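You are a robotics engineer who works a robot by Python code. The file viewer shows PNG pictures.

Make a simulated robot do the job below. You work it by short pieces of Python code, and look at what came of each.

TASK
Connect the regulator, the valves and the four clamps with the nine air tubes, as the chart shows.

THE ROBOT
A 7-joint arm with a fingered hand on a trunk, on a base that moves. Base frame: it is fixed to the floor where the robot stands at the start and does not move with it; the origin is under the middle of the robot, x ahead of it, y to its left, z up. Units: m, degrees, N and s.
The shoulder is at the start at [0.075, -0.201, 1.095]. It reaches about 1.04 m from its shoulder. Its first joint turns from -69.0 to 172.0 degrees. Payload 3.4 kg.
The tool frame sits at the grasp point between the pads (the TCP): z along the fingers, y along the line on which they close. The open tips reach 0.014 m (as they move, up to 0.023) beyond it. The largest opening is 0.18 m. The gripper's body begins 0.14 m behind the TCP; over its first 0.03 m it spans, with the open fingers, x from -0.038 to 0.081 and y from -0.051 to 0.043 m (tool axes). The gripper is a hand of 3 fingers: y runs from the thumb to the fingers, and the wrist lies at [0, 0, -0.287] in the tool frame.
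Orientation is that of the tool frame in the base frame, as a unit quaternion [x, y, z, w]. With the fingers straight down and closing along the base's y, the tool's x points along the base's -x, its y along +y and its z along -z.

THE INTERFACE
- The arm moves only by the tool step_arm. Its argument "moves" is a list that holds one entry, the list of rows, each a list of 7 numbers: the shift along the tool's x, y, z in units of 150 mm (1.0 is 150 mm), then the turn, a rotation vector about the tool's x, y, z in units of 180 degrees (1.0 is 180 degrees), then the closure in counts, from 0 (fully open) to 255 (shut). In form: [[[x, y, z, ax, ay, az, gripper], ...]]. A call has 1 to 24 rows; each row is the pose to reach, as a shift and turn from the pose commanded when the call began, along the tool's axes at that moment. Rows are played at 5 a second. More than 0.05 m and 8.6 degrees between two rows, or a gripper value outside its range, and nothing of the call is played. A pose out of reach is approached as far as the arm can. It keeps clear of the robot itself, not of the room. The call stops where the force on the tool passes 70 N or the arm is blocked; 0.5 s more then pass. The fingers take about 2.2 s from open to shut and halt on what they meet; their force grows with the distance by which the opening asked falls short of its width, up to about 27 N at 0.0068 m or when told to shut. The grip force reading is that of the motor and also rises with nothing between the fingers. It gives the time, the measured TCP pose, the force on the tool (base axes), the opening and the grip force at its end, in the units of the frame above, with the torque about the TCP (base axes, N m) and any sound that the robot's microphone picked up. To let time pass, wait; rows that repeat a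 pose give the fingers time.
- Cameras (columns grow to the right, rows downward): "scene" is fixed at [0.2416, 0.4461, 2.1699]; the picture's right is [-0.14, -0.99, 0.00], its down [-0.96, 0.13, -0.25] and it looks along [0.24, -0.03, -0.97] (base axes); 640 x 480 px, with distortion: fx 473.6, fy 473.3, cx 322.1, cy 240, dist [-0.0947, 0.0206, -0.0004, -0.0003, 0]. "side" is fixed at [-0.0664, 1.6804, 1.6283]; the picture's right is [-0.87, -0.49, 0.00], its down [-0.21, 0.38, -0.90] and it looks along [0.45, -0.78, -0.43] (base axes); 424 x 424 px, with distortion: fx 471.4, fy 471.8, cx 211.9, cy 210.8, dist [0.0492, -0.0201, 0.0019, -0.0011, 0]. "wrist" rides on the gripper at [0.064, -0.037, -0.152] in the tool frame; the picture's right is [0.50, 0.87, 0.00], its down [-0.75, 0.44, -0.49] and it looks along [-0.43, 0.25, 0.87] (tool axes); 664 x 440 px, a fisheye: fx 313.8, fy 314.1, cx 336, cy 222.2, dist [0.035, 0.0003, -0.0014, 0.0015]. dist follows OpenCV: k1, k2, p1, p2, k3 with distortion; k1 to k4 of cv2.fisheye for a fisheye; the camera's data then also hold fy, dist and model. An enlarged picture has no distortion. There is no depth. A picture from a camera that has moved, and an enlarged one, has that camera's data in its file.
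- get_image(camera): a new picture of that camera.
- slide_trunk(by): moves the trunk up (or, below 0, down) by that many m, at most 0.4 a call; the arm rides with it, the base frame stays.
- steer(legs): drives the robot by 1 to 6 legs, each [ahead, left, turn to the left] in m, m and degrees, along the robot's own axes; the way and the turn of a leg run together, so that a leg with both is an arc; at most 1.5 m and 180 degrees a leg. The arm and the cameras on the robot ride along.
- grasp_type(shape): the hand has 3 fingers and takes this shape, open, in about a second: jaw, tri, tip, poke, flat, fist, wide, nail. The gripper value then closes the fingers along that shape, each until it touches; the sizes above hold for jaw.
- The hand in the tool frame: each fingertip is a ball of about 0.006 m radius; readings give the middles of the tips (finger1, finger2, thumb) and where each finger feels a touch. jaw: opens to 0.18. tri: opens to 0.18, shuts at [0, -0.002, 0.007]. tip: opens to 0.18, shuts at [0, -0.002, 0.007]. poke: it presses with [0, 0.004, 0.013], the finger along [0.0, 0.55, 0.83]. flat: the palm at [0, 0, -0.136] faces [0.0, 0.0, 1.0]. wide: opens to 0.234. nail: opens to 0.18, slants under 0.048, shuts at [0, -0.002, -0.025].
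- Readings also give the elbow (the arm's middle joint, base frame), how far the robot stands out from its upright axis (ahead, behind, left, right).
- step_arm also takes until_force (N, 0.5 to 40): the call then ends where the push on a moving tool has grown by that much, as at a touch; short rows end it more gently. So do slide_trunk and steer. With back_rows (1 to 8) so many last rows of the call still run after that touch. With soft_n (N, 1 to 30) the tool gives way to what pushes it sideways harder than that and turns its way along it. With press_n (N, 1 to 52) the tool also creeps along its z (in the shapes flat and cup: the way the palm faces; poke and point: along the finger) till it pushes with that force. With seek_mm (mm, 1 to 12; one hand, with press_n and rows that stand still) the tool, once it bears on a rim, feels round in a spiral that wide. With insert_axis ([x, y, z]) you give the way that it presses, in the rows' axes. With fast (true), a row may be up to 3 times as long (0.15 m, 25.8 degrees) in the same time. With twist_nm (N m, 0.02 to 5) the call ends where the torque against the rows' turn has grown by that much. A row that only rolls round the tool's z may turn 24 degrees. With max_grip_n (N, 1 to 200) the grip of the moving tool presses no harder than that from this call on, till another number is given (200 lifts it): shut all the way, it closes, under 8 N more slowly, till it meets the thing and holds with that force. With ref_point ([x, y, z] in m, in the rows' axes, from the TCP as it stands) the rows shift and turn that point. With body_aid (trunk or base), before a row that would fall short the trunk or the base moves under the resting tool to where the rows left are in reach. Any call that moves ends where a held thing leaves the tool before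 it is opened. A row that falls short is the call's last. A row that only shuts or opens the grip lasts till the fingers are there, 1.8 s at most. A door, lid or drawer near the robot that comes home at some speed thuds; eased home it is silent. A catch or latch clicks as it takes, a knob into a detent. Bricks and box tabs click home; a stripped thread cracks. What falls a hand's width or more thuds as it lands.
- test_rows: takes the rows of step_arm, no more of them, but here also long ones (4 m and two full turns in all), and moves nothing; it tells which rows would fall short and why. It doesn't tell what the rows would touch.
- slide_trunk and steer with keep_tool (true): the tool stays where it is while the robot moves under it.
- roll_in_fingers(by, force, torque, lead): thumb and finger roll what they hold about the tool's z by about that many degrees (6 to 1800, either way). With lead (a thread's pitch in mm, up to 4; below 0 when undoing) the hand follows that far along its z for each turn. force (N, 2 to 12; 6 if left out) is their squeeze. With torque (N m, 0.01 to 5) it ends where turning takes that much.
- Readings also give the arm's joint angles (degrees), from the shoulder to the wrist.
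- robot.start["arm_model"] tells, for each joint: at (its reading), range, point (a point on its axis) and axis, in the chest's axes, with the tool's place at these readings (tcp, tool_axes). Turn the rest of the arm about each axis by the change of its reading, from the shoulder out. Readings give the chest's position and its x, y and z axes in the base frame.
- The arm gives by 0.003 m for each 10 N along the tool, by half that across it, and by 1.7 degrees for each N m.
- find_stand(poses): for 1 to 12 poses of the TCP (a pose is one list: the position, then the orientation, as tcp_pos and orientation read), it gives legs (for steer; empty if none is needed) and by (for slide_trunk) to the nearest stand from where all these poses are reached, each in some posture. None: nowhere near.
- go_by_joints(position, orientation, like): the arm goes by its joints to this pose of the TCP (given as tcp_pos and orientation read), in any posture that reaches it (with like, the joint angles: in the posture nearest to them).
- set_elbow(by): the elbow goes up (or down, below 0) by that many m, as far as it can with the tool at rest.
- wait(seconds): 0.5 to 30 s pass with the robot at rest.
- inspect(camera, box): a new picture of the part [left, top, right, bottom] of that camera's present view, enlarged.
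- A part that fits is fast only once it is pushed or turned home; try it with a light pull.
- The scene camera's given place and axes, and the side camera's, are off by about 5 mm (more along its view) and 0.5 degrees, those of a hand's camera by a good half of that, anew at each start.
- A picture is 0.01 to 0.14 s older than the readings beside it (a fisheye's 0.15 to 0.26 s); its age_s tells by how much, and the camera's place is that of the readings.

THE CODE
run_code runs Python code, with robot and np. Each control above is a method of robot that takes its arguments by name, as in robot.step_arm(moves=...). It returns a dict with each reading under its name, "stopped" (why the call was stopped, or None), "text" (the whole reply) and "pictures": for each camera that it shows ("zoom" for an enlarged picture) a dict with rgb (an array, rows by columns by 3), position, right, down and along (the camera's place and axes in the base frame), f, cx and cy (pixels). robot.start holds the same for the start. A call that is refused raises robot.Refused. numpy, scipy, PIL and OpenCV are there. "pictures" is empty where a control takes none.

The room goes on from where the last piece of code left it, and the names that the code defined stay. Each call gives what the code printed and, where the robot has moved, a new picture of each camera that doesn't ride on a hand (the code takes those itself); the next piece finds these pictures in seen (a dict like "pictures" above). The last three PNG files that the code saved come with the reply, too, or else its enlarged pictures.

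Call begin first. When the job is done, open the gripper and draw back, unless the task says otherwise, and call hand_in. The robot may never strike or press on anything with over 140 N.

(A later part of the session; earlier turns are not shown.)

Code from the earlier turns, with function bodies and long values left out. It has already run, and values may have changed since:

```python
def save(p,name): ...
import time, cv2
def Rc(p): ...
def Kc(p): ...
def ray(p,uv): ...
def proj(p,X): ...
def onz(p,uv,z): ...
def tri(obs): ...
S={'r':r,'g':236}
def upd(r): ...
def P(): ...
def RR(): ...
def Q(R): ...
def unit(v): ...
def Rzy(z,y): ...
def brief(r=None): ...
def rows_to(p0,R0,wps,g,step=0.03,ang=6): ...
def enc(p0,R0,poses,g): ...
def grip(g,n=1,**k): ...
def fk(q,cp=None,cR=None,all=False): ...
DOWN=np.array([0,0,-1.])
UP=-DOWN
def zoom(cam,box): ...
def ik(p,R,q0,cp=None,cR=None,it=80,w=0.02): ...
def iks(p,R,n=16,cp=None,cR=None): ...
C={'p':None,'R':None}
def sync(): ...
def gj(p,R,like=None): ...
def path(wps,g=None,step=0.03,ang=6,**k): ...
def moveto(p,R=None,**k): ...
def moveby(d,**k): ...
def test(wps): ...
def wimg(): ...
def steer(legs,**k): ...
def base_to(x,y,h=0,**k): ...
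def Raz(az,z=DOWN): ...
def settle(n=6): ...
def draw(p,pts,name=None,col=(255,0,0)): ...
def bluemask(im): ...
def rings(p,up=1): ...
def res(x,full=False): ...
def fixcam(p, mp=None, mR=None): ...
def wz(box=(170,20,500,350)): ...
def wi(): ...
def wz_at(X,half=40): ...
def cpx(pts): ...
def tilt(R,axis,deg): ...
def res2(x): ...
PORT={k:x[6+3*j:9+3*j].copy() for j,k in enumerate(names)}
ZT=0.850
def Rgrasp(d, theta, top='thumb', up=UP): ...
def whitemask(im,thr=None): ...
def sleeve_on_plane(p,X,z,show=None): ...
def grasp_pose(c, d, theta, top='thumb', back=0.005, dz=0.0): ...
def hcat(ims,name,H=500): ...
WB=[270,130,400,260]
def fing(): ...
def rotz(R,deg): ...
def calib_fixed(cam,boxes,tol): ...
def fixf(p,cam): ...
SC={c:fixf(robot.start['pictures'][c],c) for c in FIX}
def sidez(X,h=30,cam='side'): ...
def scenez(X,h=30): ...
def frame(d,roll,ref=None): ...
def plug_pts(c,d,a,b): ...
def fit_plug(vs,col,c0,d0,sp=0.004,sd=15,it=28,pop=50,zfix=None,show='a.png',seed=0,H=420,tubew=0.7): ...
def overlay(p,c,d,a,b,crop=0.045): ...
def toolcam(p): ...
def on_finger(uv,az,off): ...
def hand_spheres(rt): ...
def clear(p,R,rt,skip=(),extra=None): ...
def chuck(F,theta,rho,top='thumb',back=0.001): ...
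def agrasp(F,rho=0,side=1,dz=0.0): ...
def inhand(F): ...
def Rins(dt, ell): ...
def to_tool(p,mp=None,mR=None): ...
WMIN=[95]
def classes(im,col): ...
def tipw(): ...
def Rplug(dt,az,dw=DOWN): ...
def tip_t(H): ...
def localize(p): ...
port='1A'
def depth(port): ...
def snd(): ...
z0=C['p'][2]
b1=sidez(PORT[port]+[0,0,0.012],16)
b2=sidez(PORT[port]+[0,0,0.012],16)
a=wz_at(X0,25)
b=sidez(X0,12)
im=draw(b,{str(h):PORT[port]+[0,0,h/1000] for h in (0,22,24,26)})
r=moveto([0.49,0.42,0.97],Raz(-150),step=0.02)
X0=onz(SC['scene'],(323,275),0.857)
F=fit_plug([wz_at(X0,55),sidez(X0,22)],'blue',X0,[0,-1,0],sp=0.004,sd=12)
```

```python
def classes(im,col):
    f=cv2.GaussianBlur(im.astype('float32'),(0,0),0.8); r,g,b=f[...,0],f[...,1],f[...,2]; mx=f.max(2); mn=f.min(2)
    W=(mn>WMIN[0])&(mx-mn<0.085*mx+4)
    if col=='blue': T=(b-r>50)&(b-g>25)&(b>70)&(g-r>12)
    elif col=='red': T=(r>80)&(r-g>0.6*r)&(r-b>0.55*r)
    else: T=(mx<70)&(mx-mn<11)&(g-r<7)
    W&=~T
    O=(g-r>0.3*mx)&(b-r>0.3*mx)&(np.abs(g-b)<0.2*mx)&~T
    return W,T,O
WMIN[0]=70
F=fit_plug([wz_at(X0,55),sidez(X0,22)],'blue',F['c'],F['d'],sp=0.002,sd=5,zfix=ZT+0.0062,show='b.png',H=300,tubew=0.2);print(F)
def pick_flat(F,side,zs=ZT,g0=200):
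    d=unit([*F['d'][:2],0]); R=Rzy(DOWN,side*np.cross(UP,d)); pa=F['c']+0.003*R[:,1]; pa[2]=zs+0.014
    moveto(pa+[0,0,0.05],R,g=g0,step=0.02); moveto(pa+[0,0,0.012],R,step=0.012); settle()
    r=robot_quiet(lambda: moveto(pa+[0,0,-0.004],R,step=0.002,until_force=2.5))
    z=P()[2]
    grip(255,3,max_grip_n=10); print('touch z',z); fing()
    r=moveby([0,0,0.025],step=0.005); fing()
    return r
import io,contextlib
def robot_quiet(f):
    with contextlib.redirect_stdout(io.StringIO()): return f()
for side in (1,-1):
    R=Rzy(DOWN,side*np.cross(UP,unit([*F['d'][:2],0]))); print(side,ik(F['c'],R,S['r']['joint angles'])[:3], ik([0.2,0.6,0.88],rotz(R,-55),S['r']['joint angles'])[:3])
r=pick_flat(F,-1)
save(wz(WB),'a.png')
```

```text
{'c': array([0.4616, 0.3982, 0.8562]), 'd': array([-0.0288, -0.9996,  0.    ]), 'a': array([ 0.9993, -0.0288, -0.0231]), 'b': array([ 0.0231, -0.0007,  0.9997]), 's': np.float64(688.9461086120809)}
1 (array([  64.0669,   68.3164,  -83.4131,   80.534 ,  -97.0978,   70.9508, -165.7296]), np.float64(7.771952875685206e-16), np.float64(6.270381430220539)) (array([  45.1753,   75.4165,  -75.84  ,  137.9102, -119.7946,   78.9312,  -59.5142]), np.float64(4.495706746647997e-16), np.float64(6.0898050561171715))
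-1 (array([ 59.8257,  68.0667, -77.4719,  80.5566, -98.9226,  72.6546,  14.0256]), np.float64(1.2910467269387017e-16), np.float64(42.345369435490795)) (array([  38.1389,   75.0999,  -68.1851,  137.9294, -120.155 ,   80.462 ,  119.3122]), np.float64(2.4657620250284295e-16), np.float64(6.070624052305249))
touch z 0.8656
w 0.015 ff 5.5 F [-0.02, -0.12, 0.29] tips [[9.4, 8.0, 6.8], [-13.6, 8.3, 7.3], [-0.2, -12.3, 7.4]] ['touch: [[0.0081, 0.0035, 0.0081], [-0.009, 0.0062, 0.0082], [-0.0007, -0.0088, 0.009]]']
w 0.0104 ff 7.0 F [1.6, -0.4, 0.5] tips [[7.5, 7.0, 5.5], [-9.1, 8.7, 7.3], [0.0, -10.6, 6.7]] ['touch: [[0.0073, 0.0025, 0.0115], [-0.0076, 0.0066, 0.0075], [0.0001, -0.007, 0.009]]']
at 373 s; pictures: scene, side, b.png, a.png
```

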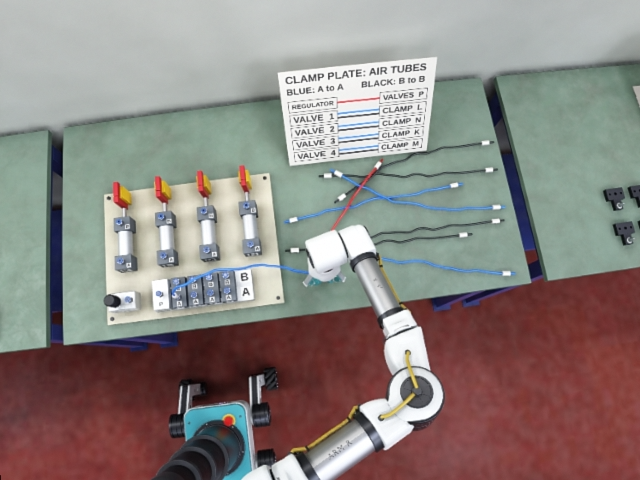

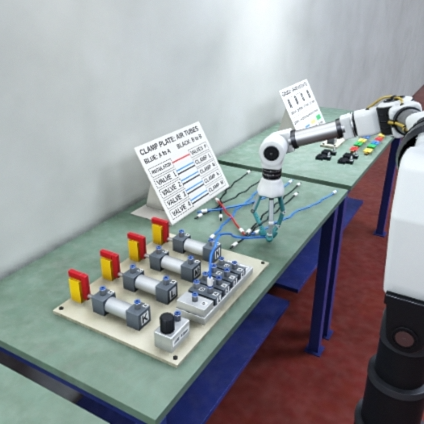

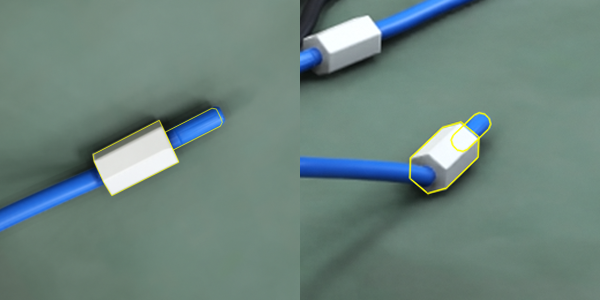

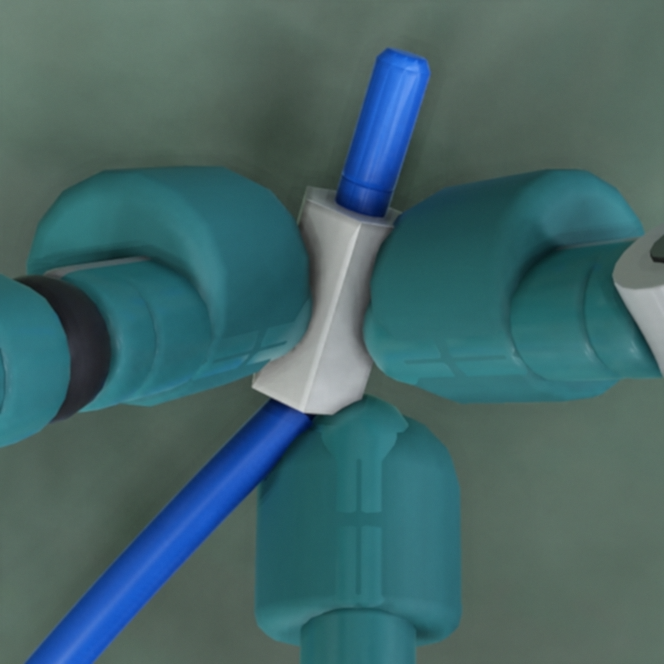

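```python
Rp=C['R'].copy(); pv=PORT['1A']
def polar(pv,az,rad,z): return np.array([pv[0]+rad*np.cos(np.radians(az)),pv[1]+rad*np.sin(np.radians(az)),z])
r=path([(polar(pv,-95,0.37,0.92),rotz(Rp,-5)),(polar(pv,-115,0.34,0.92),rotz(Rp,-25))],step=0.015,ang=4); fing()
r=base_to(-0.2,0.85,keep_tool=True); settle(8); sync()
Rh=rotz(Rp,-55); dd=Rh[:,0]; Rh2=tilt(Rh,np.cross(UP,dd),25)
print(Rh2[:,0])
r=path([(polar(pv,-135,0.32,0.91),rotz(Rp,-45)),(polar(pv,-145,0.31,0.86),Rh2)],step=0.015,ang=4); fing(); settle()
s0=sidez([0.3,0.68,0.88],90)
r=grip(170,2,max_grip_n=200); fing()
r=moveby([-0.03,-0.02,0.08],step=0.015); r=upd(robot.wait(seconds=3))
hcat([s0,sidez([0.3,0.68,0.88],90),wi()],'a.png',440)
```

```text
w 0.0098 ff 7.3 F [-0.3, 0.2, 0.3] tips [[7.5, 7.0, 5.5], [-9.3, 9.5, 7.7], [0.0, -10.6, 6.7]] ['touch: [[0.0078, 0.0031, 0.0123], [-0.0057, 0.0062, 0.0081], [0.0005, -0.0072, 0.0084]]']
[-0.7558 -0.498  -0.4252]
w 0.0104 ff 7.0 F [-0.3, -0.9, -0.2] tips [[7.5, 7.0, 5.5], [-9.1, 9.4, 5.3], [0.1, -9.1, 6.9]] ['touch: [[0.0072, 0.0027, 0.0125], [-0.0057, 0.0062, 0.0081], [0.0006, -0.006, 0.0082]]']
w 0.0594 ff 0.0 F [-0.09, 0.03, 0.1] tips [[30.8, 18.0, 7.0], [-31.1, 17.9, 6.2], [-0.3, -35.8, 7.6]] []
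at 392 s; pictures: scene, side, a.png
```

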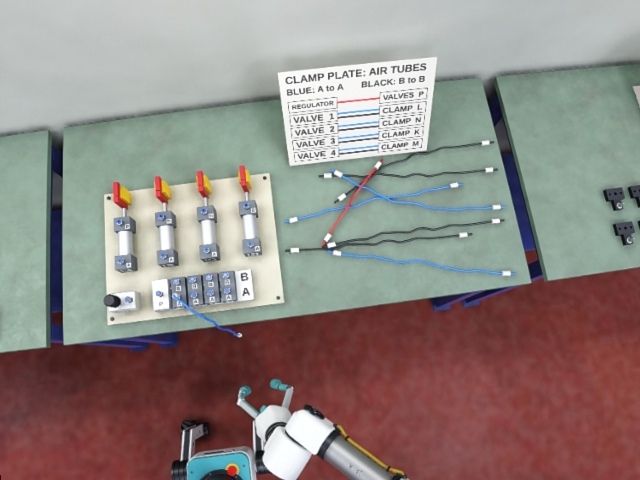

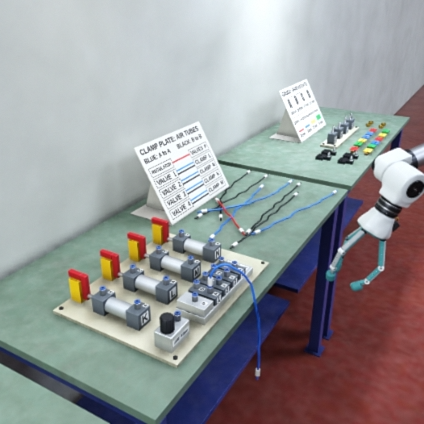

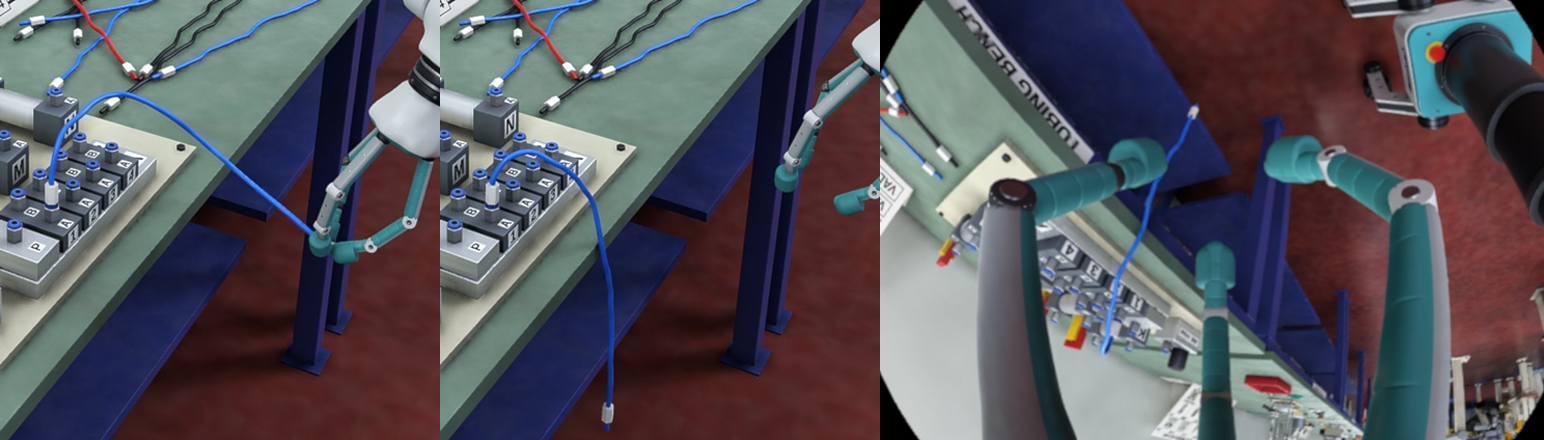

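```python
X0,e=tri([(SC['side'],(258,373)),(SC['scene'],(239,334))]);print(X0,e)
WMIN[0]=70
F=fit_plug([wz_at(X0,22),sidez(X0,16),scenez(X0,14)],'blue',X0,DOWN,sp=0.003,sd=10,H=330);print(F)
def chuck2(F,theta,ell,top='thumb',back=0.001):
    d=F['d'];l=np.array([np.cos(np.radians(ell)),np.sin(np.radians(ell)),0])
    R=Rgrasp(d,theta,top,l);return F['c']-back*d-0.007*R[:,2],R
print(S['r']['joint angles'],S['r']['trunk travel left (down, up)'])
for ell in (-180,-150,-120):
    p,R=chuck2(F,58,ell); print(ell,clear(p,R,0.02),robot.find_stand(poses=[p.tolist()+Q(R)])['text'].replace('\n',' '),ik(p,R,S['r']['joint angles'])[:3])
```

```text
[0.3468 0.6918 0.5907] [0.002631559916356575, 0.002631559916356635]
{'c': array([0.346 , 0.6909, 0.5933]), 'd': array([ 0.0246,  0.0083, -0.9997]), 'a': array([0.9758, 0.217 , 0.0258]), 'b': array([ 0.2172, -0.9761, -0.0028]), 's': np.float64(697.8625)}
[61.3, 87.9, -85.8, 132.8, -116.5, 48.8, 108.2] [-0.45, 0.092]
-180 (0.0836, 'table', 45) legs: [] by: -0.1 (array([  -0.1643,  -14.0303,   22.4896,   77.1487, -164.    ,   41.0639,  151.4223]), np.float64(0.08327668004745849), np.float64(0.0))
-150 (0.0737, 'table', 45) legs: [] by: -0.1 (array([   4.4154,   14.6088,   -8.1003,   65.8972, -140.6961,   41.2107,  137.0109]), np.float64(6.22210053394086e-16), np.float64(23.303891436483838))
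-120 (0.03, 'table', 47) legs: [] by: -0.1 (array([ 33.8515,  34.9803, -78.4068,  49.3192, -64.064 ,  26.4434,  96.8686]), np.float64(8.441263187094894e-16), np.float64(47.319191527793336))
at 392 s; pictures: scene, side, a.png
```

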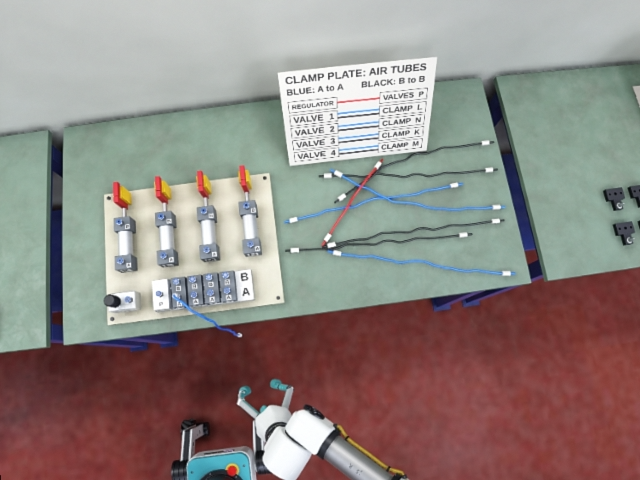

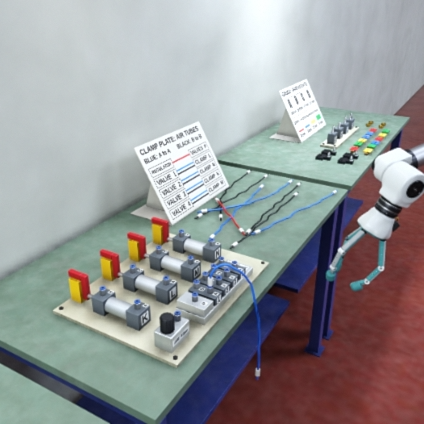

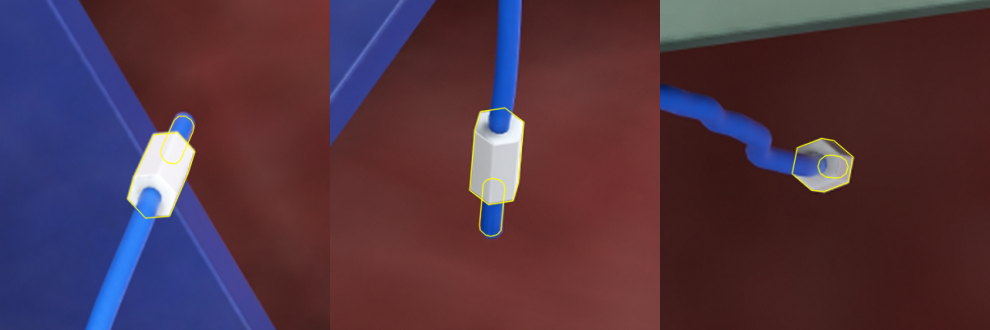

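```python
def trunk(by,**k):
    r=upd(robot.slide_trunk(by=by,**k)); sync(); return r
r=trunk(-0.2,keep_tool=True); settle(); sync(); brief(); print(r['chest position'])
pg,Rg=chuck2(F,60,-160)
pre=pg-0.06*Rg[:,2]
print(ik(pg,Rg,S['r']['joint angles']))
t=test([(pre+[-0.05,0,0.1],Rg),(pre,Rg),(pg,Rg)]);print(t)
if 'every row' in t:
    r=path([(pre+[-0.05,0,0.1],Rg),(pre,Rg)],g=150,step=0.02); settle(); brief()
    F=fit_plug([wz_at(F['c'],45),sidez(F['c'],16)],'blue',F['c'],F['d'],sp=0.002,sd=4,H=330);print(F)
```

```text
t 396.9 pos [0.1628, 0.5972, 0.938] q [-0.278, 0.935, 0.061, 0.209] F [0.2, 0.0, -0.1] [-0.26, -0.14, -0.42] w 0.0597 ff 0.0 J [83.6, 98.6, -64.2, 141.8, -84.0, 71.6, 101.2] stop None
[-0.1624, 0.8459, 1.1442]
(array([   2.1212,    4.794 ,    7.2316,  111.4835, -161.4414,   78.5482,  155.0457]), np.float64(2.257137635158446e-16), np.float64(2.5586078414813755), array([-0.1472,  0.6108,  0.7564]))
every row is in reach
fingertips at the last pose, as now bent (base frame): [[0.349, 0.726, 0.604], [0.371, 0.667, 0.605], [0.317, 0.681, 0.575]]
t 404.3 pos [0.313, 0.6801, 0.651] q [0.55, 0.79, 0.223, 0.154] F [0.5, 0.4, 0.1] [0.16, -0.22, 0.13] w 0.0733 ff 0.2 J [0.4, 12.5, 5.8, 121.6, -155.9, 85.1, 163.0] stop None
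{'c': array([0.346 , 0.6908, 0.5932]), 'd': array([ 0.0124,  0.0012, -0.9999]), 'a': array([0.2353, 0.9719, 0.0041]), 'b': array([ 0.9718, -0.2353,  0.0117]), 's': np.float64(606.9874877929688)}
at 404 s; pictures: scene, side, a.png
```

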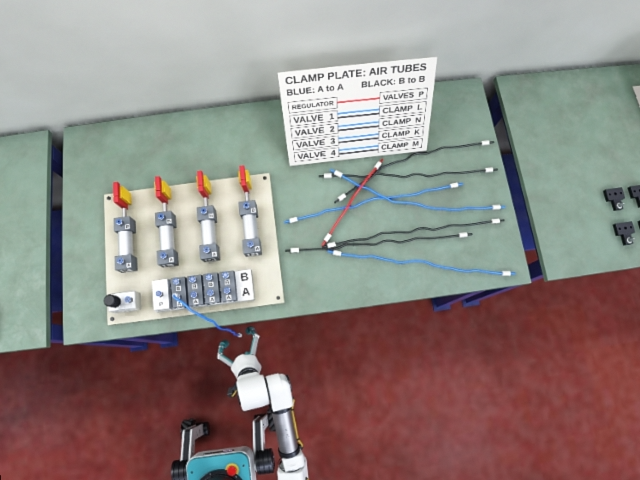

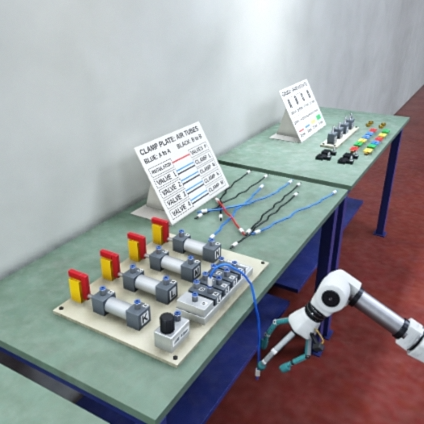

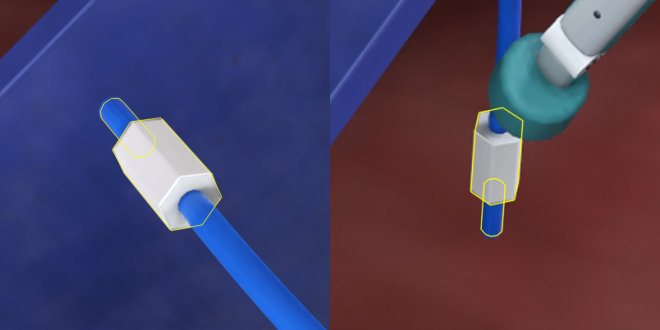

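```python
pg,Rg=chuck2(F,62,-160,back=0.001)
print(test([(pg,Rg)]))
r=moveto(pg-0.02*Rg[:,2],Rg,g=195,step=0.012)
r=moveto(pg,Rg,step=0.005); settle(); print(P()-pg)
r=grip(218,1); i1=wz(WB)
r=grip(255,3,max_grip_n=12); fing(); i2=wz(WB)
r=grip(255,4,max_grip_n=200); fing(); i3=wz(WB); brief()
hcat([i1,i2,i3,sidez(P(),16)],'a.png',380)
```

```text
every row is in reach
fingertips at the last pose, as now bent (base frame): [[0.35, 0.733, 0.605], [0.377, 0.664, 0.606], [0.311, 0.679, 0.573]]
[-0.0015  0.0008  0.0015]
w 0.01 ff 12.2 F [-0.06, -0.21, -0.02] tips [[11.4, 6.3, 5.9], [-7.9, 5.5, 6.8], [-0.2, -7.7, 6.0]] ['touch: [[0.0079, 0.0044, 0.0063], [-0.005, 0.003, 0.007], [-0.0002, -0.0046, 0.0076]]']
w 0.0107 ff 27.0 F [-0.1, 0.44, 0.08] tips [[9.3, 6.6, 6.0], [-7.1, 6.2, 7.1], [-0.1, -5.8, 5.6]] ['touch: [[0.0078, 0.0045, 0.0058], [-0.0051, 0.005, 0.0059], [-0.0002, -0.0041, 0.006]]']
t 411.2 pos [0.3413, 0.6904, 0.6018] q [0.553, 0.796, 0.203, 0.143] F [-0.4, -0.1, 0.5] [-0.1, 0.44, 0.08] w 0.0107 ff 27.0 J [4.3, 10.4, 2.6, 111.2, -160.1, 81.1, 161.5] stop None
    ['touch: [[0.0078, 0.0045, 0.0058], [-0.0051, 0.005, 0.0059], [-0.0002, -0.0041, 0.006]]']
at 411 s; pictures: scene, side, a.png
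```

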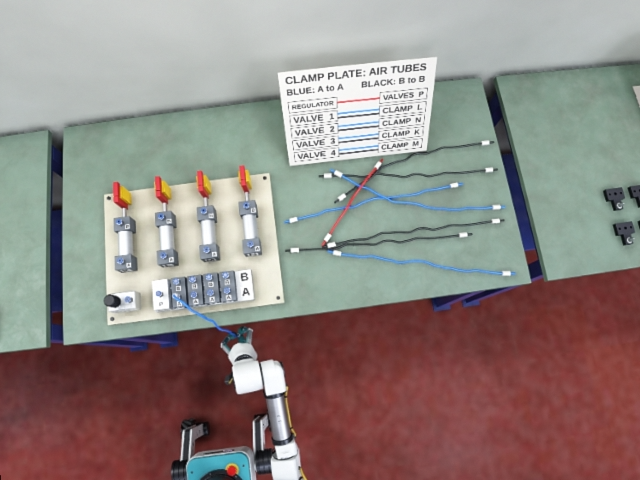

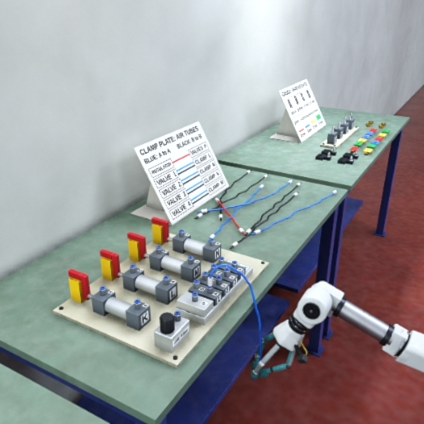

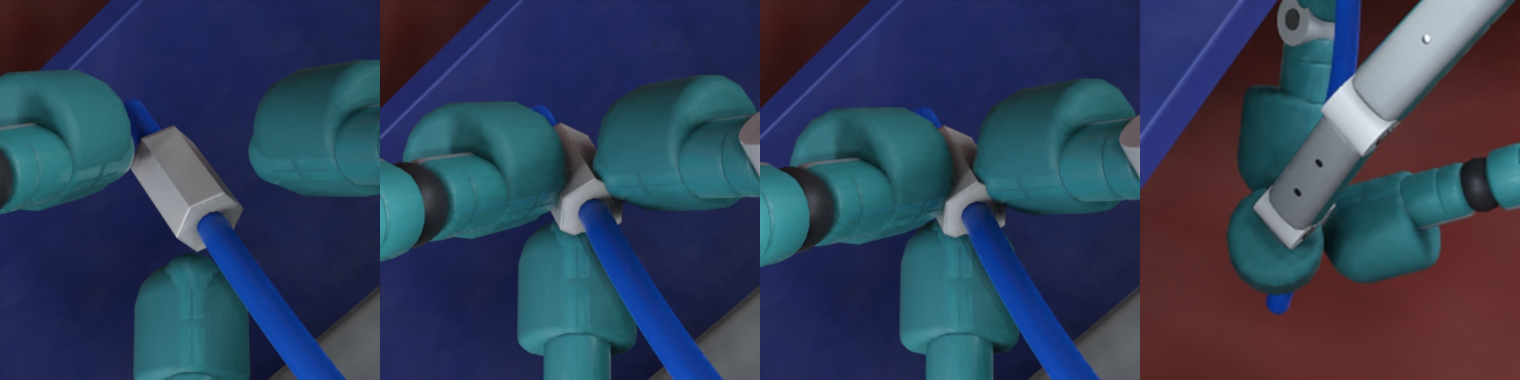

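```python
r=moveto([0.27,0.65,0.68],tilt(Raz(35),[-0.5,0.87,0],-20),step=0.015,ang=4); brief()
r=trunk(0.22); settle(); sync(); brief()
print(test([([0.27,0.57,1.0],Raz(55))]))
r=moveto([0.27,0.57,1.0],Raz(55),step=0.015,ang=4); settle(); brief(); print(S['r']['elbow'],S['r']['trunk travel left (down, up)'])
save(wi(),'a.png')
```

```text
t 414.0 pos [0.2691, 0.6502, 0.6817] q [0.453, 0.875, 0.146, 0.091] F [-0.5, 0.3, 0.1]  w 0.0106 ff 26.4 J [6.5, 20.9, 5.5, 123.0, -147.7, 103.5, 155.3] stop None
    ['touch: [[0.0073, 0.0052, 0.0064], [-0.0044, 0.004, 0.0065], [0.0001, -0.0041, 0.006]]']
t 417.7 pos [0.2707, 0.6517, 0.8994] q [0.452, 0.875, 0.147, 0.094] F [-1.0, 0.8, 0.2] [-0.01, -0.05, -0.07] w 0.0109 ff 26.9 J [4.8, 22.2, 2.1, 117.0, -147.4, 101.3, 156.2] stop None
    ['touch: [[0.0077, 0.0055, 0.005], [-0.0047, 0.0036, 0.0066], [0.0001, -0.004, 0.0064]]']
every row is in reach
fingertips at the last pose, as now bent (base frame): [[0.266, 0.58, 0.995], [0.279, 0.569, 0.994], [0.265, 0.563, 0.996]]
t 420.6 pos [0.2699, 0.5691, 1.0015] q [0.304, 0.953, 0.002, -0.002] F [-0.1, 0.4, -1.1] [-0.07, -0.11, -0.04] w 0.0001 ff 11.9 J [36.7, 48.5, -26.6, 104.1, -119.2, 112.6, 155.6] stop None
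[-0.0032, 0.3699, 1.1728] [-0.47, 0.072]
at 421 s; pictures: scene, side, a.png
```

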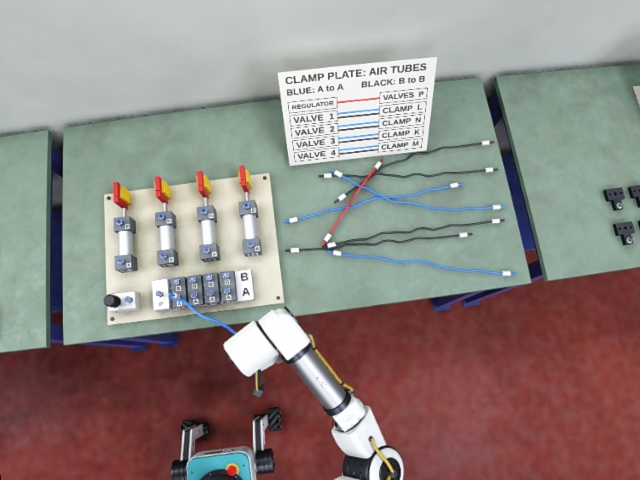

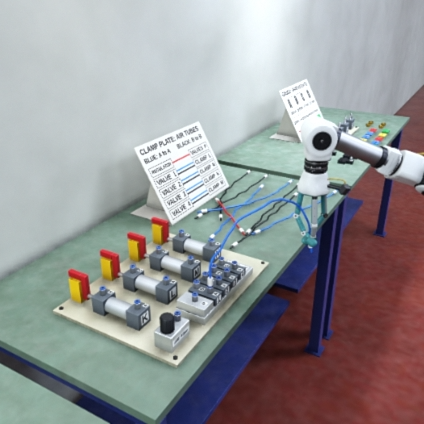

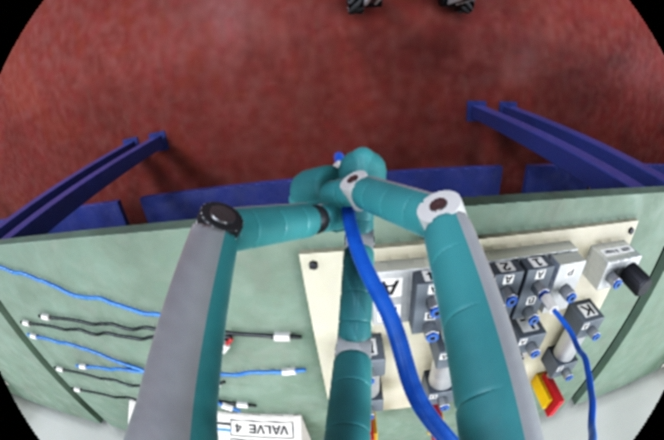

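```python
print(S['r']['text'])
hcat([wz([260,120,420,280]),sidez(P(),22)],'a.png',560)
```

```text
time: 420.6
tcp_pos: [0.2699, 0.5691, 1.0015]
orientation: [0.304, 0.953, 0.002, -0.002]
force: [-0.1, 0.4, -1.1]
mean force: [-0.07, -0.11, -0.04]
torque: [-0.01, 0.02, 0.01]
gripper_width: 0.0001
finger_force: 11.9
shape: jaw
fingertips: [[-0.0077, -0.0162, 0.0009], [0.0262, -0.0013, -0.0036], [0.0, 0.015, 0.0007]]
joint angles: [36.7, 48.5, -26.6, 104.1, -119.2, 112.6, 155.6]
elbow: [-0.0032, 0.3699, 1.1728]
trunk travel left (down, up): [-0.47, 0.072]
robot x, y, heading: [-0.2027, 0.8556, -0.5]
stands out: [0.562, 0.286, 0.265, 0.572]
chest position: [-0.1966, 0.8461, 1.3642]
chest axes: [[1.0, -0.0059, -0.005], [0.0059, 1.0, 0.0049], [0.005, -0.0049, 1.0]]
at 421 s; pictures: a.png
```

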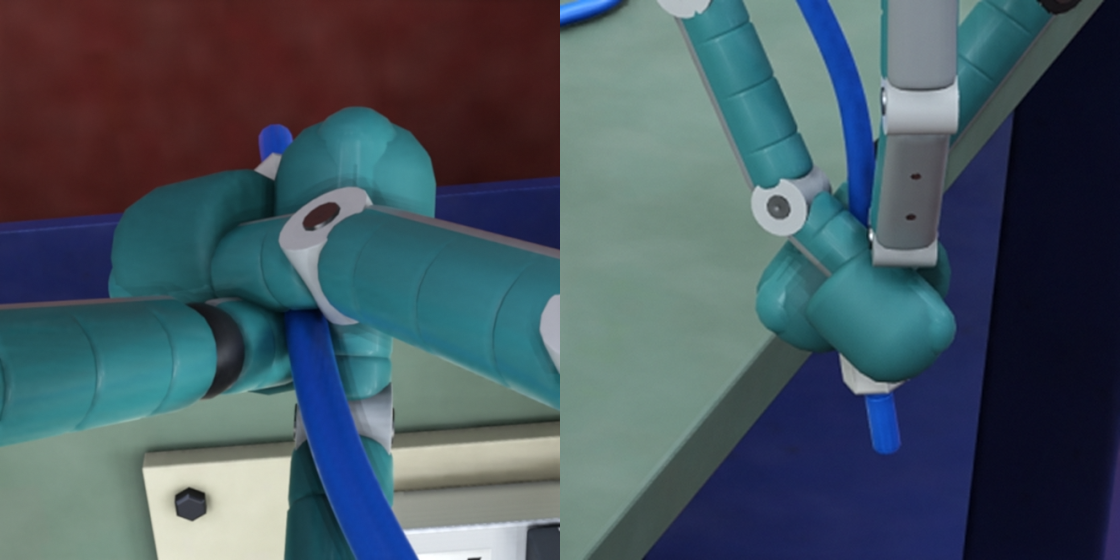

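```python
Rm_=tilt(Raz(35),[-0.5,0.87,0],-20)
r=moveto([0.27,0.65,0.9],Rm_,step=0.015,ang=4); brief()
r=trunk(-0.2); settle(); sync()
r=moveto([0.325,0.68,0.62],Rm_,step=0.012,ang=4); settle(); brief()
r=grip(170,2); fing()
r=moveto(C['p']-0.06*C['R'][:,2]+[-0.02,0,0],g=150,step=0.012); r=upd(robot.wait(seconds=3)); brief()
hcat([wi(),sidez([0.33,0.7,0.75],90)],'a.png',440)
```

```text
t 423.0 pos [0.2693, 0.648, 0.9022] q [0.455, 0.873, 0.146, 0.095] F [0.3, 0.0, 0.7]  w 0.0001 ff 12.4 J [10.3, 41.0, -14.4, 115.3, -134.6, 89.1, 173.2] stop None
t 430.0 pos [0.3258, 0.68, 0.6184] q [0.455, 0.874, 0.143, 0.096] F [0.0, -0.7, 0.3] [-0.12, -0.32, -0.33] w 0.0001 ff 12.2 J [13.4, 28.5, -13.5, 105.2, -146.5, 84.6, 164.3] stop None
w 0.0606 ff 0.0 F [0.09, 0.24, -0.07] tips [[32.0, 18.2, 7.7], [-31.9, 16.9, 6.7], [-0.5, -36.8, 7.4]] []
t 436.2 pos [0.2855, 0.6696, 0.676] q [0.454, 0.874, 0.144, 0.095] F [0.1, 0.0, 0.3] [0.03, 0.03, 0.16] w 0.0738 ff 0.1 J [10.6, 32.4, -9.7, 116.7, -142.6, 92.0, 168.4] stop None
at 436 s; pictures: scene, side, a.png
```

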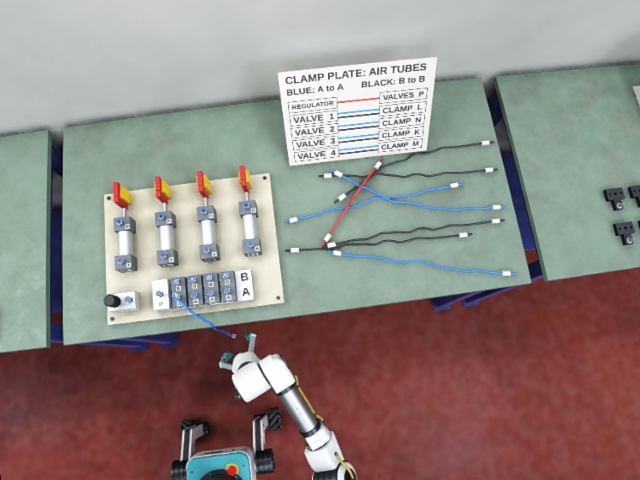

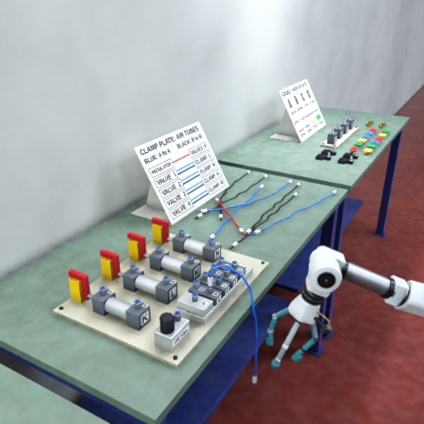

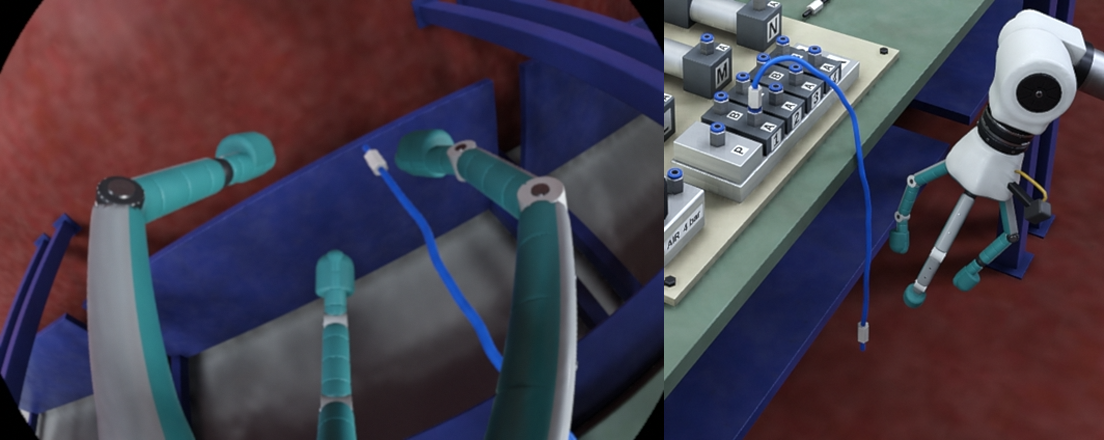

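```python
def flat_dir(F,l):
    # face normal of the sleeve nearest to direction l
    ns=[F['a']*np.cos(t)+F['b']*np.sin(t) for t in np.radians(np.arange(6)*60)]
    return max(ns,key=lambda n:n@np.array(l))
def azv(az): return np.array([np.cos(np.radians(az)),np.sin(np.radians(az)),0])
def azof(v): return round(float(np.degrees(np.arctan2(v[1],v[0]))),1)
X0,e=tri([(SC['side'],(254,380)),(wi(),(375,160))]);print(X0,e)
F=fit_plug([wz_at(X0,35),sidez(X0,16),scenez(X0,14)],'blue',X0,DOWN,sp=0.002,sd=5,H=330,show='b.png');print(F)
n=flat_dir(F,azv(-150));print(azof(n))
def chuck3(F,theta,n,back=0.001):
    R=Rgrasp(F['d'],theta,'thumb',n);return F['c']-back*F['d']-0.007*R[:,2],R
pg,Rg=chuck3(F,66,n)
print(clear(pg,Rg,0.025),test([(pg-0.05*Rg[:,2],Rg),(pg,Rg)]))
```

```text
[0.3466 0.7129 0.5809] [0.00014761186134742242, 0.0001476118613474089]
{'c': array([0.3458, 0.7121, 0.5858]), 'd': array([-0.0297,  0.0218, -0.9993]), 'a': array([ 0.8663, -0.4982, -0.0366]), 'b': array([-0.4986, -0.8668, -0.0041]), 's': np.float64(662.0218650817872)}
-149.9
(0.0419, 'table', 47) every row is in reach
fingertips at the last pose, as now bent (base frame): [[0.343, 0.753, 0.596], [0.38, 0.689, 0.593], [0.31, 0.692, 0.569]]
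at 436 s; pictures: scene, side, b.png
```

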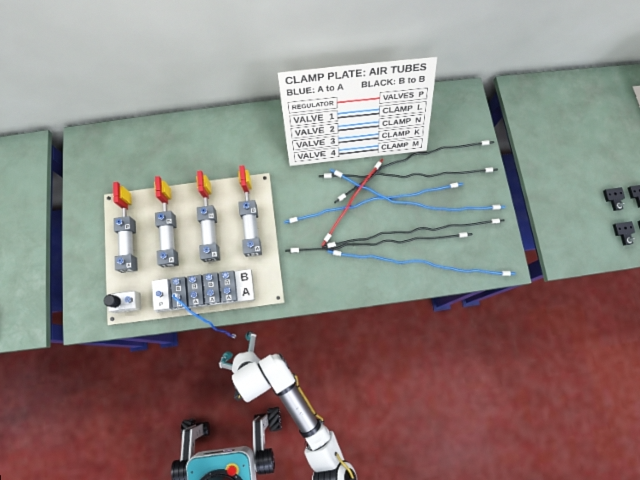

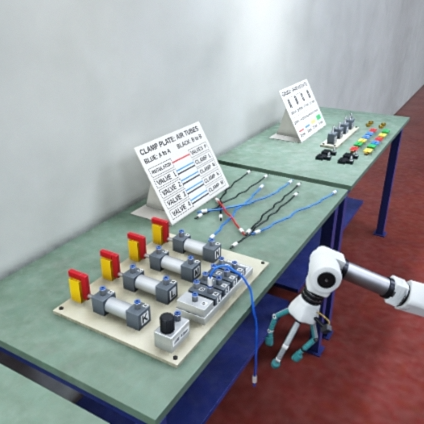

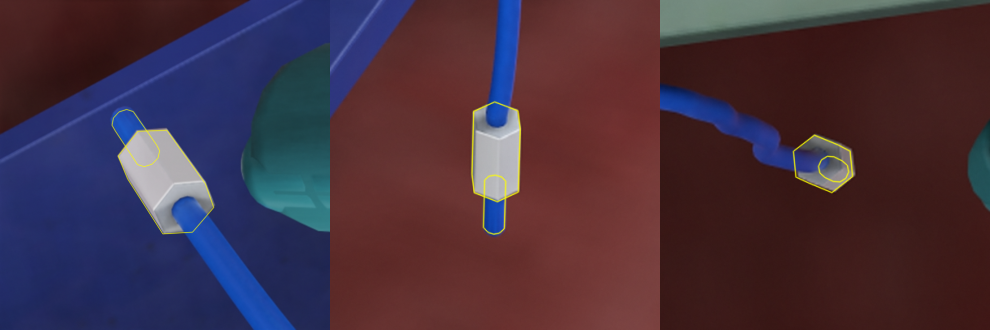

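```python
def centre(pg,Rg,n=2):
    # remove the offset between commanded and measured place
    for i in range(n):
        settle(); e=P()-pg
        if np.linalg.norm(e)<0.0012: break
        C['p']=C['p']+0.7*e; moveto(pg,Rg,step=0.004)
    return P()-pg
r=moveto(pg-0.05*Rg[:,2],Rg,step=0.012)
r=moveto(pg-0.015*Rg[:,2],Rg,g=195,step=0.012); print(centre(pg-0.015*Rg[:,2],Rg))
r=moveto(pg,Rg,step=0.005); settle(); print(P()-pg)
r=grip(218,1); i1=wz(WB)
r=grip(255,4,max_grip_n=14); fing(); i2=wz(WB)
r=moveto([0.27,0.65,0.68],Rm_,step=0.015,ang=4); fing()
r=trunk(0.2); settle(); sync(); fing()
r=moveto([0.27,0.57,1.0],Raz(55),step=0.015,ang=4); settle(); fing(); i3=wz(WB)
hcat([i1,i2,i3,sidez(P(),16)],'a.png',380)
```

```text
[ 0.0008 -0.0003 -0.0003]
[0.0007 0.0012 0.0003]
w 0.0109 ff 14.1 F [-0.06, -0.09, -0.04] tips [[9.6, 4.2, 7.4], [-8.2, 6.5, 6.8], [-0.3, -8.5, 5.6]] ['touch: [[0.0064, 0.002, 0.0058], [-0.0052, 0.0055, 0.0056], [-0.0002, -0.0053, 0.0072]]']
w 0.011 ff 13.7 F [0.1, -0.4, 0.2] tips [[6.4, 5.6, 6.3], [-10.2, 5.5, 7.1], [-0.3, -8.5, 5.6]] ['touch: [[0.0049, 0.0035, 0.0061], [-0.0077, 0.0042, 0.0064], [-0.0013, -0.0053, 0.0075]]']
w 0.011 ff 14.0 F [-0.3, 0.07, 0.4] tips [[9.2, 3.3, 7.4], [-8.8, 6.5, 7.2], [0.1, -9.6, 6.5]] ['touch: [[0.0063, 0.0025, 0.0067], [-0.0044, 0.0042, 0.0063], [-0.0003, -0.006, 0.0075]]']
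w 0.011 ff 13.8 F [-0.02, -0.16, -0.13] tips [[7.8, 5.0, 7.5], [-8.5, 5.5, 6.7], [0.5, -9.8, 5.9]] ['touch: [[0.0056, 0.0028, 0.0059], [-0.0066, 0.0037, 0.0067], [-0.0014, -0.0065, 0.007]]']
at 454 s; pictures: scene, side, a.png
```

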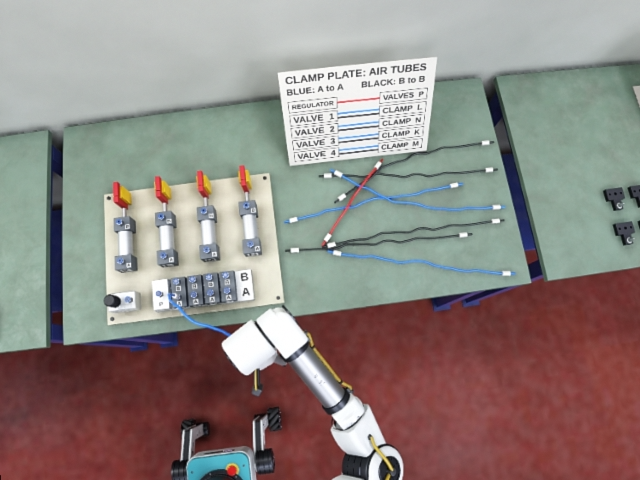

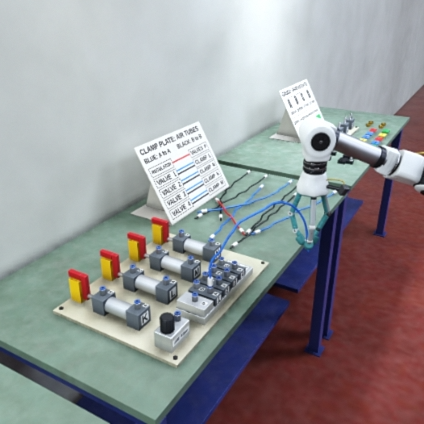

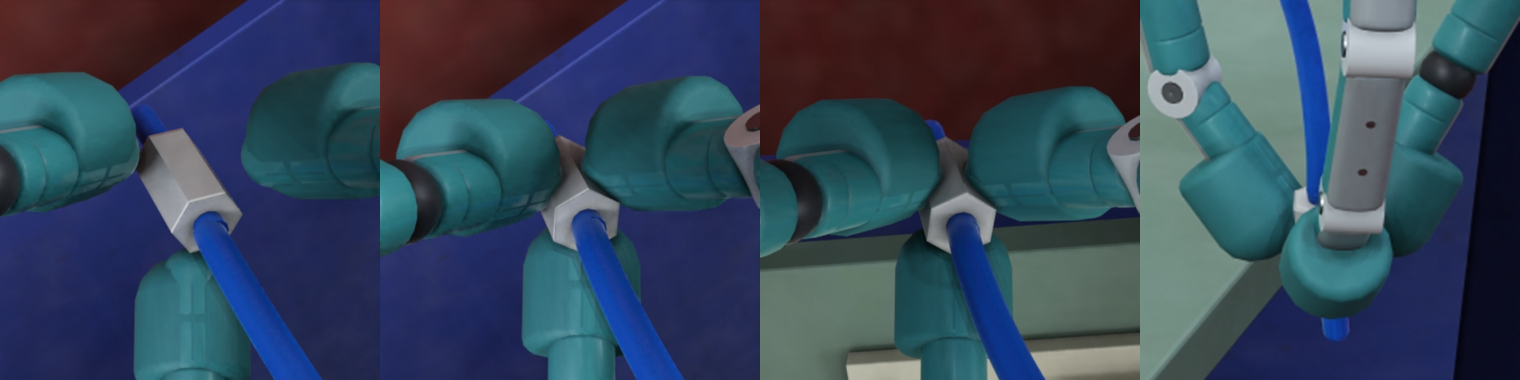

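```python
def elbow(by):
    r=upd(robot.set_elbow(by=by)); return r
r=elbow(0.15); brief(); print(S['r']['elbow'])
r=path([([0.36,0.53,1.02],Raz(75)),([0.42,0.52,1.02],Raz(90))],step=0.015,ang=4); brief()
r=base_to(0.03,0.85,keep_tool=True); settle(10); sync(); brief(); fing()
r=moveto([0.52,0.54,1.01],Raz(112),step=0.015,ang=4); settle()
v1=[to_tool(wz(WB)),to_tool(sidez(tipw(),18))]
r=path([([0.61,0.64,1.02],Raz(140)),([0.62,0.76,1.02],Raz(170)),([0.60,0.80,1.0],Raz(185))],step=0.015,ang=4); settle(); brief(); fing()
v1+=[to_tool(wz(WB)),to_tool(sidez(tipw(),18))]
WMIN[0]=55
H=fit_plug(v1,'blue',[0,0.001,0.008],[0,-0.1,1],sp=0.0015,sd=5,H=380);print(H,tip_t(H))
```

```text
t 456.0 pos [0.2708, 0.5705, 1.0] q [0.301, 0.953, -0.004, 0.0] F [-0.4, -0.5, -0.2]  w 0.011 ff 13.8 J [77.2, 62.3, -84.2, 102.8, -97.6, 86.1, 165.2] stop None
    ['touch: [[0.0056, 0.0024, 0.0061], [-0.0058, 0.0042, 0.0065], [0.0001, -0.0069, 0.007]]']
[0.017, 0.3245, 1.3193]
t 458.8 pos [0.4202, 0.5205, 1.0202] q [0.001, 1.0, -0.002, -0.003] F [0.5, -1.3, -0.1]  w 0.011 ff 14.1 J [81.1, 48.6, -82.3, 67.9, -96.3, 89.0, 108.7] stop None
    ['touch: [[0.0049, 0.0029, 0.0066], [-0.0055, 0.0039, 0.0061], [-0.0012, -0.0064, 0.0064]]']
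t 464.8 pos [0.4193, 0.5203, 1.0206] q [0.001, 1.0, -0.003, -0.002] F [-0.4, -0.3, 0.3] [0.15, -0.19, 0.11] w 0.0115 ff 13.9 J [74.4, 76.5, -81.0, 116.0, -96.4, 86.5, 129.3] stop None
    ['touch: [[0.0065, 0.0021, 0.0058], [-0.0053, 0.0026, 0.0064], [-0.0001, -0.0068, 0.0073]]']
w 0.0115 ff 13.9 F [0.15, -0.19, 0.11] tips [[8.7, 4.1, 7.2], [-7.6, 5.0, 6.2], [-0.1, -9.8, 6.2]] ['touch: [[0.0065, 0.0021, 0.0058], [-0.0053, 0.0026, 0.0064], [-0.0001, -0.0068, 0.0073]]']
t 472.9 pos [0.6003, 0.7995, 1.0007] q [0.737, -0.676, 0.002, -0.002] F [0.4, -0.8, 0.2] [-0.31, -0.31, -0.35] w 0.0109 ff 14.4 J [78.9, 26.2, -84.2, 78.7, -100.4, 88.6, 46.9] stop None
    ['touch: [[0.0054, 0.0019, 0.0061], [-0.0051, 0.0025, 0.0061], [0.0004, -0.007, 0.0069]]']
w 0.0109 ff 14.4 F [-0.31, -0.31, -0.35] tips [[8.4, 3.6, 7.3], [-8.2, 3.9, 6.2], [-0.1, -9.8, 6.2]] ['touch: [[0.0054, 0.0019, 0.0061], [-0.0051, 0.0025, 0.0061], [0.0004, -0.007, 0.0069]]']
{'c': array([-0.0004, -0.0012,  0.009 ]), 'd': array([-0.0428, -0.1447,  0.9886]), 'a': array([0.7424, 0.6575, 0.1284]), 'b': array([-0.6686,  0.7394,  0.0793]), 's': np.float64(507.81913958772964)} [-0.0016 -0.0051  0.0357]
at 473 s; pictures: scene, side, a.png
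```

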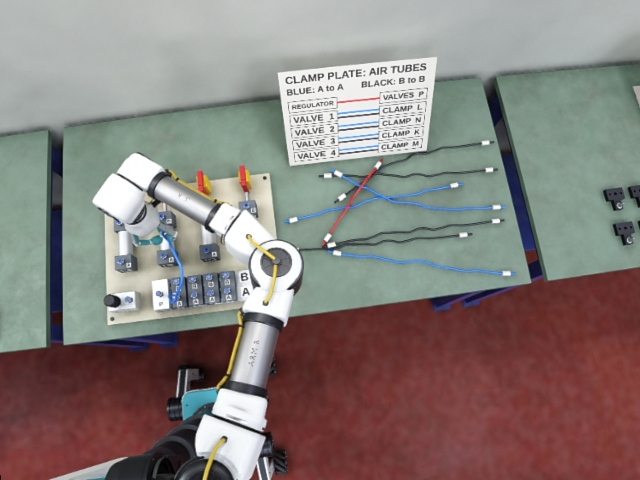

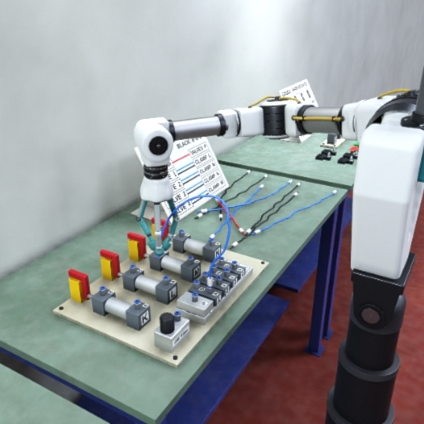

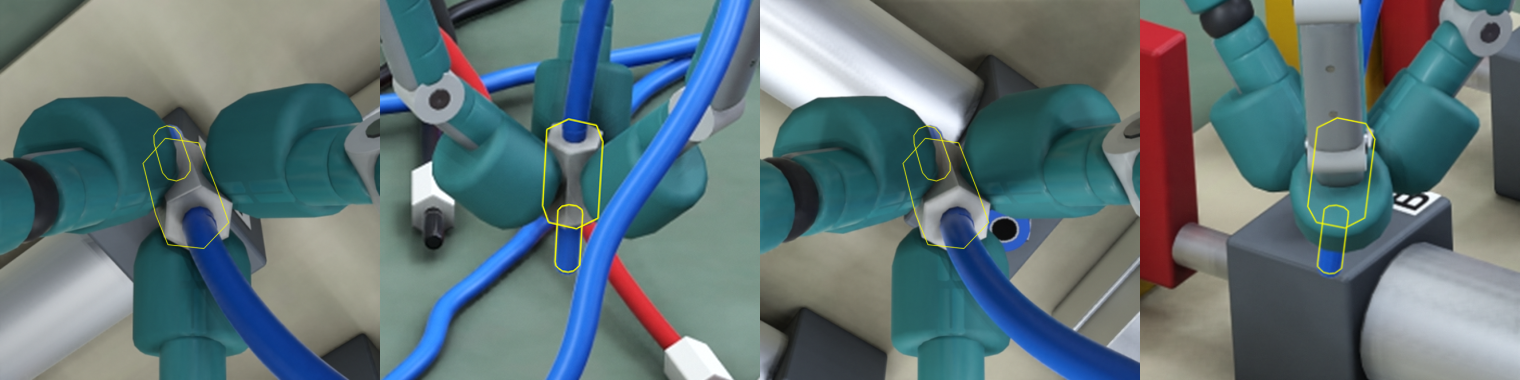

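```python
def hover(port,az,h=0.005,up=0.03,show='a.png'):
    Ri=Rplug(H['d'],az); ph=PORT[port]+[0,0,h]-Ri@tip_t(H)
    print('clear',clear(ph-[0,0,h+0.015],Ri,0.016,skip=('f'+port,)))
    if up: moveto(ph+[0,0,up],Ri,step=0.012,ang=5)
    moveto(ph+[0,0,0.004],Ri,step=0.008,until_force=4); settle()
    L,n=localize(wz([150,0,520,370])); e=(L[0] if L else P())-C['p']
    print('seen',n,'offset',e*1000,(P()-C['p'])*1000)
    C['p']=C['p']+e
    moveto(ph,Ri,step=0.004); settle(); fing()
    return look(port,show)
def look(port,show='a.png'):
    a=wz([290,150,380,240]); b=sidez(PORT[port]+[0,0,0.010],13); t=C['p']+C['R']@tip_t(H)
    hcat([draw(a,{'p':PORT[port],'t':P()+RR()@tip_t(H)}),draw(b,{'p':PORT[port],'t':t})],show,480)
    return a,b
port='LA'; a,b=hover(port,190)
```

```text
clear (0.0306, 'La', 30)
seen 6 offset [ 1.4676 -0.5935  0.1649] [ 1.1387 -0.2033 -0.164 ]
w 0.0119 ff 13.9 F [0.06, -0.21, -0.03] tips [[9.0, 4.2, 6.8], [-8.0, 5.3, 6.1], [-0.1, -9.8, 6.2]] ['touch: [[0.0063, 0.0018, 0.0059], [-0.0046, 0.0045, 0.0054], [0.0003, -0.0063, 0.0062]]']
at 477 s; pictures: scene, side, a.png
```

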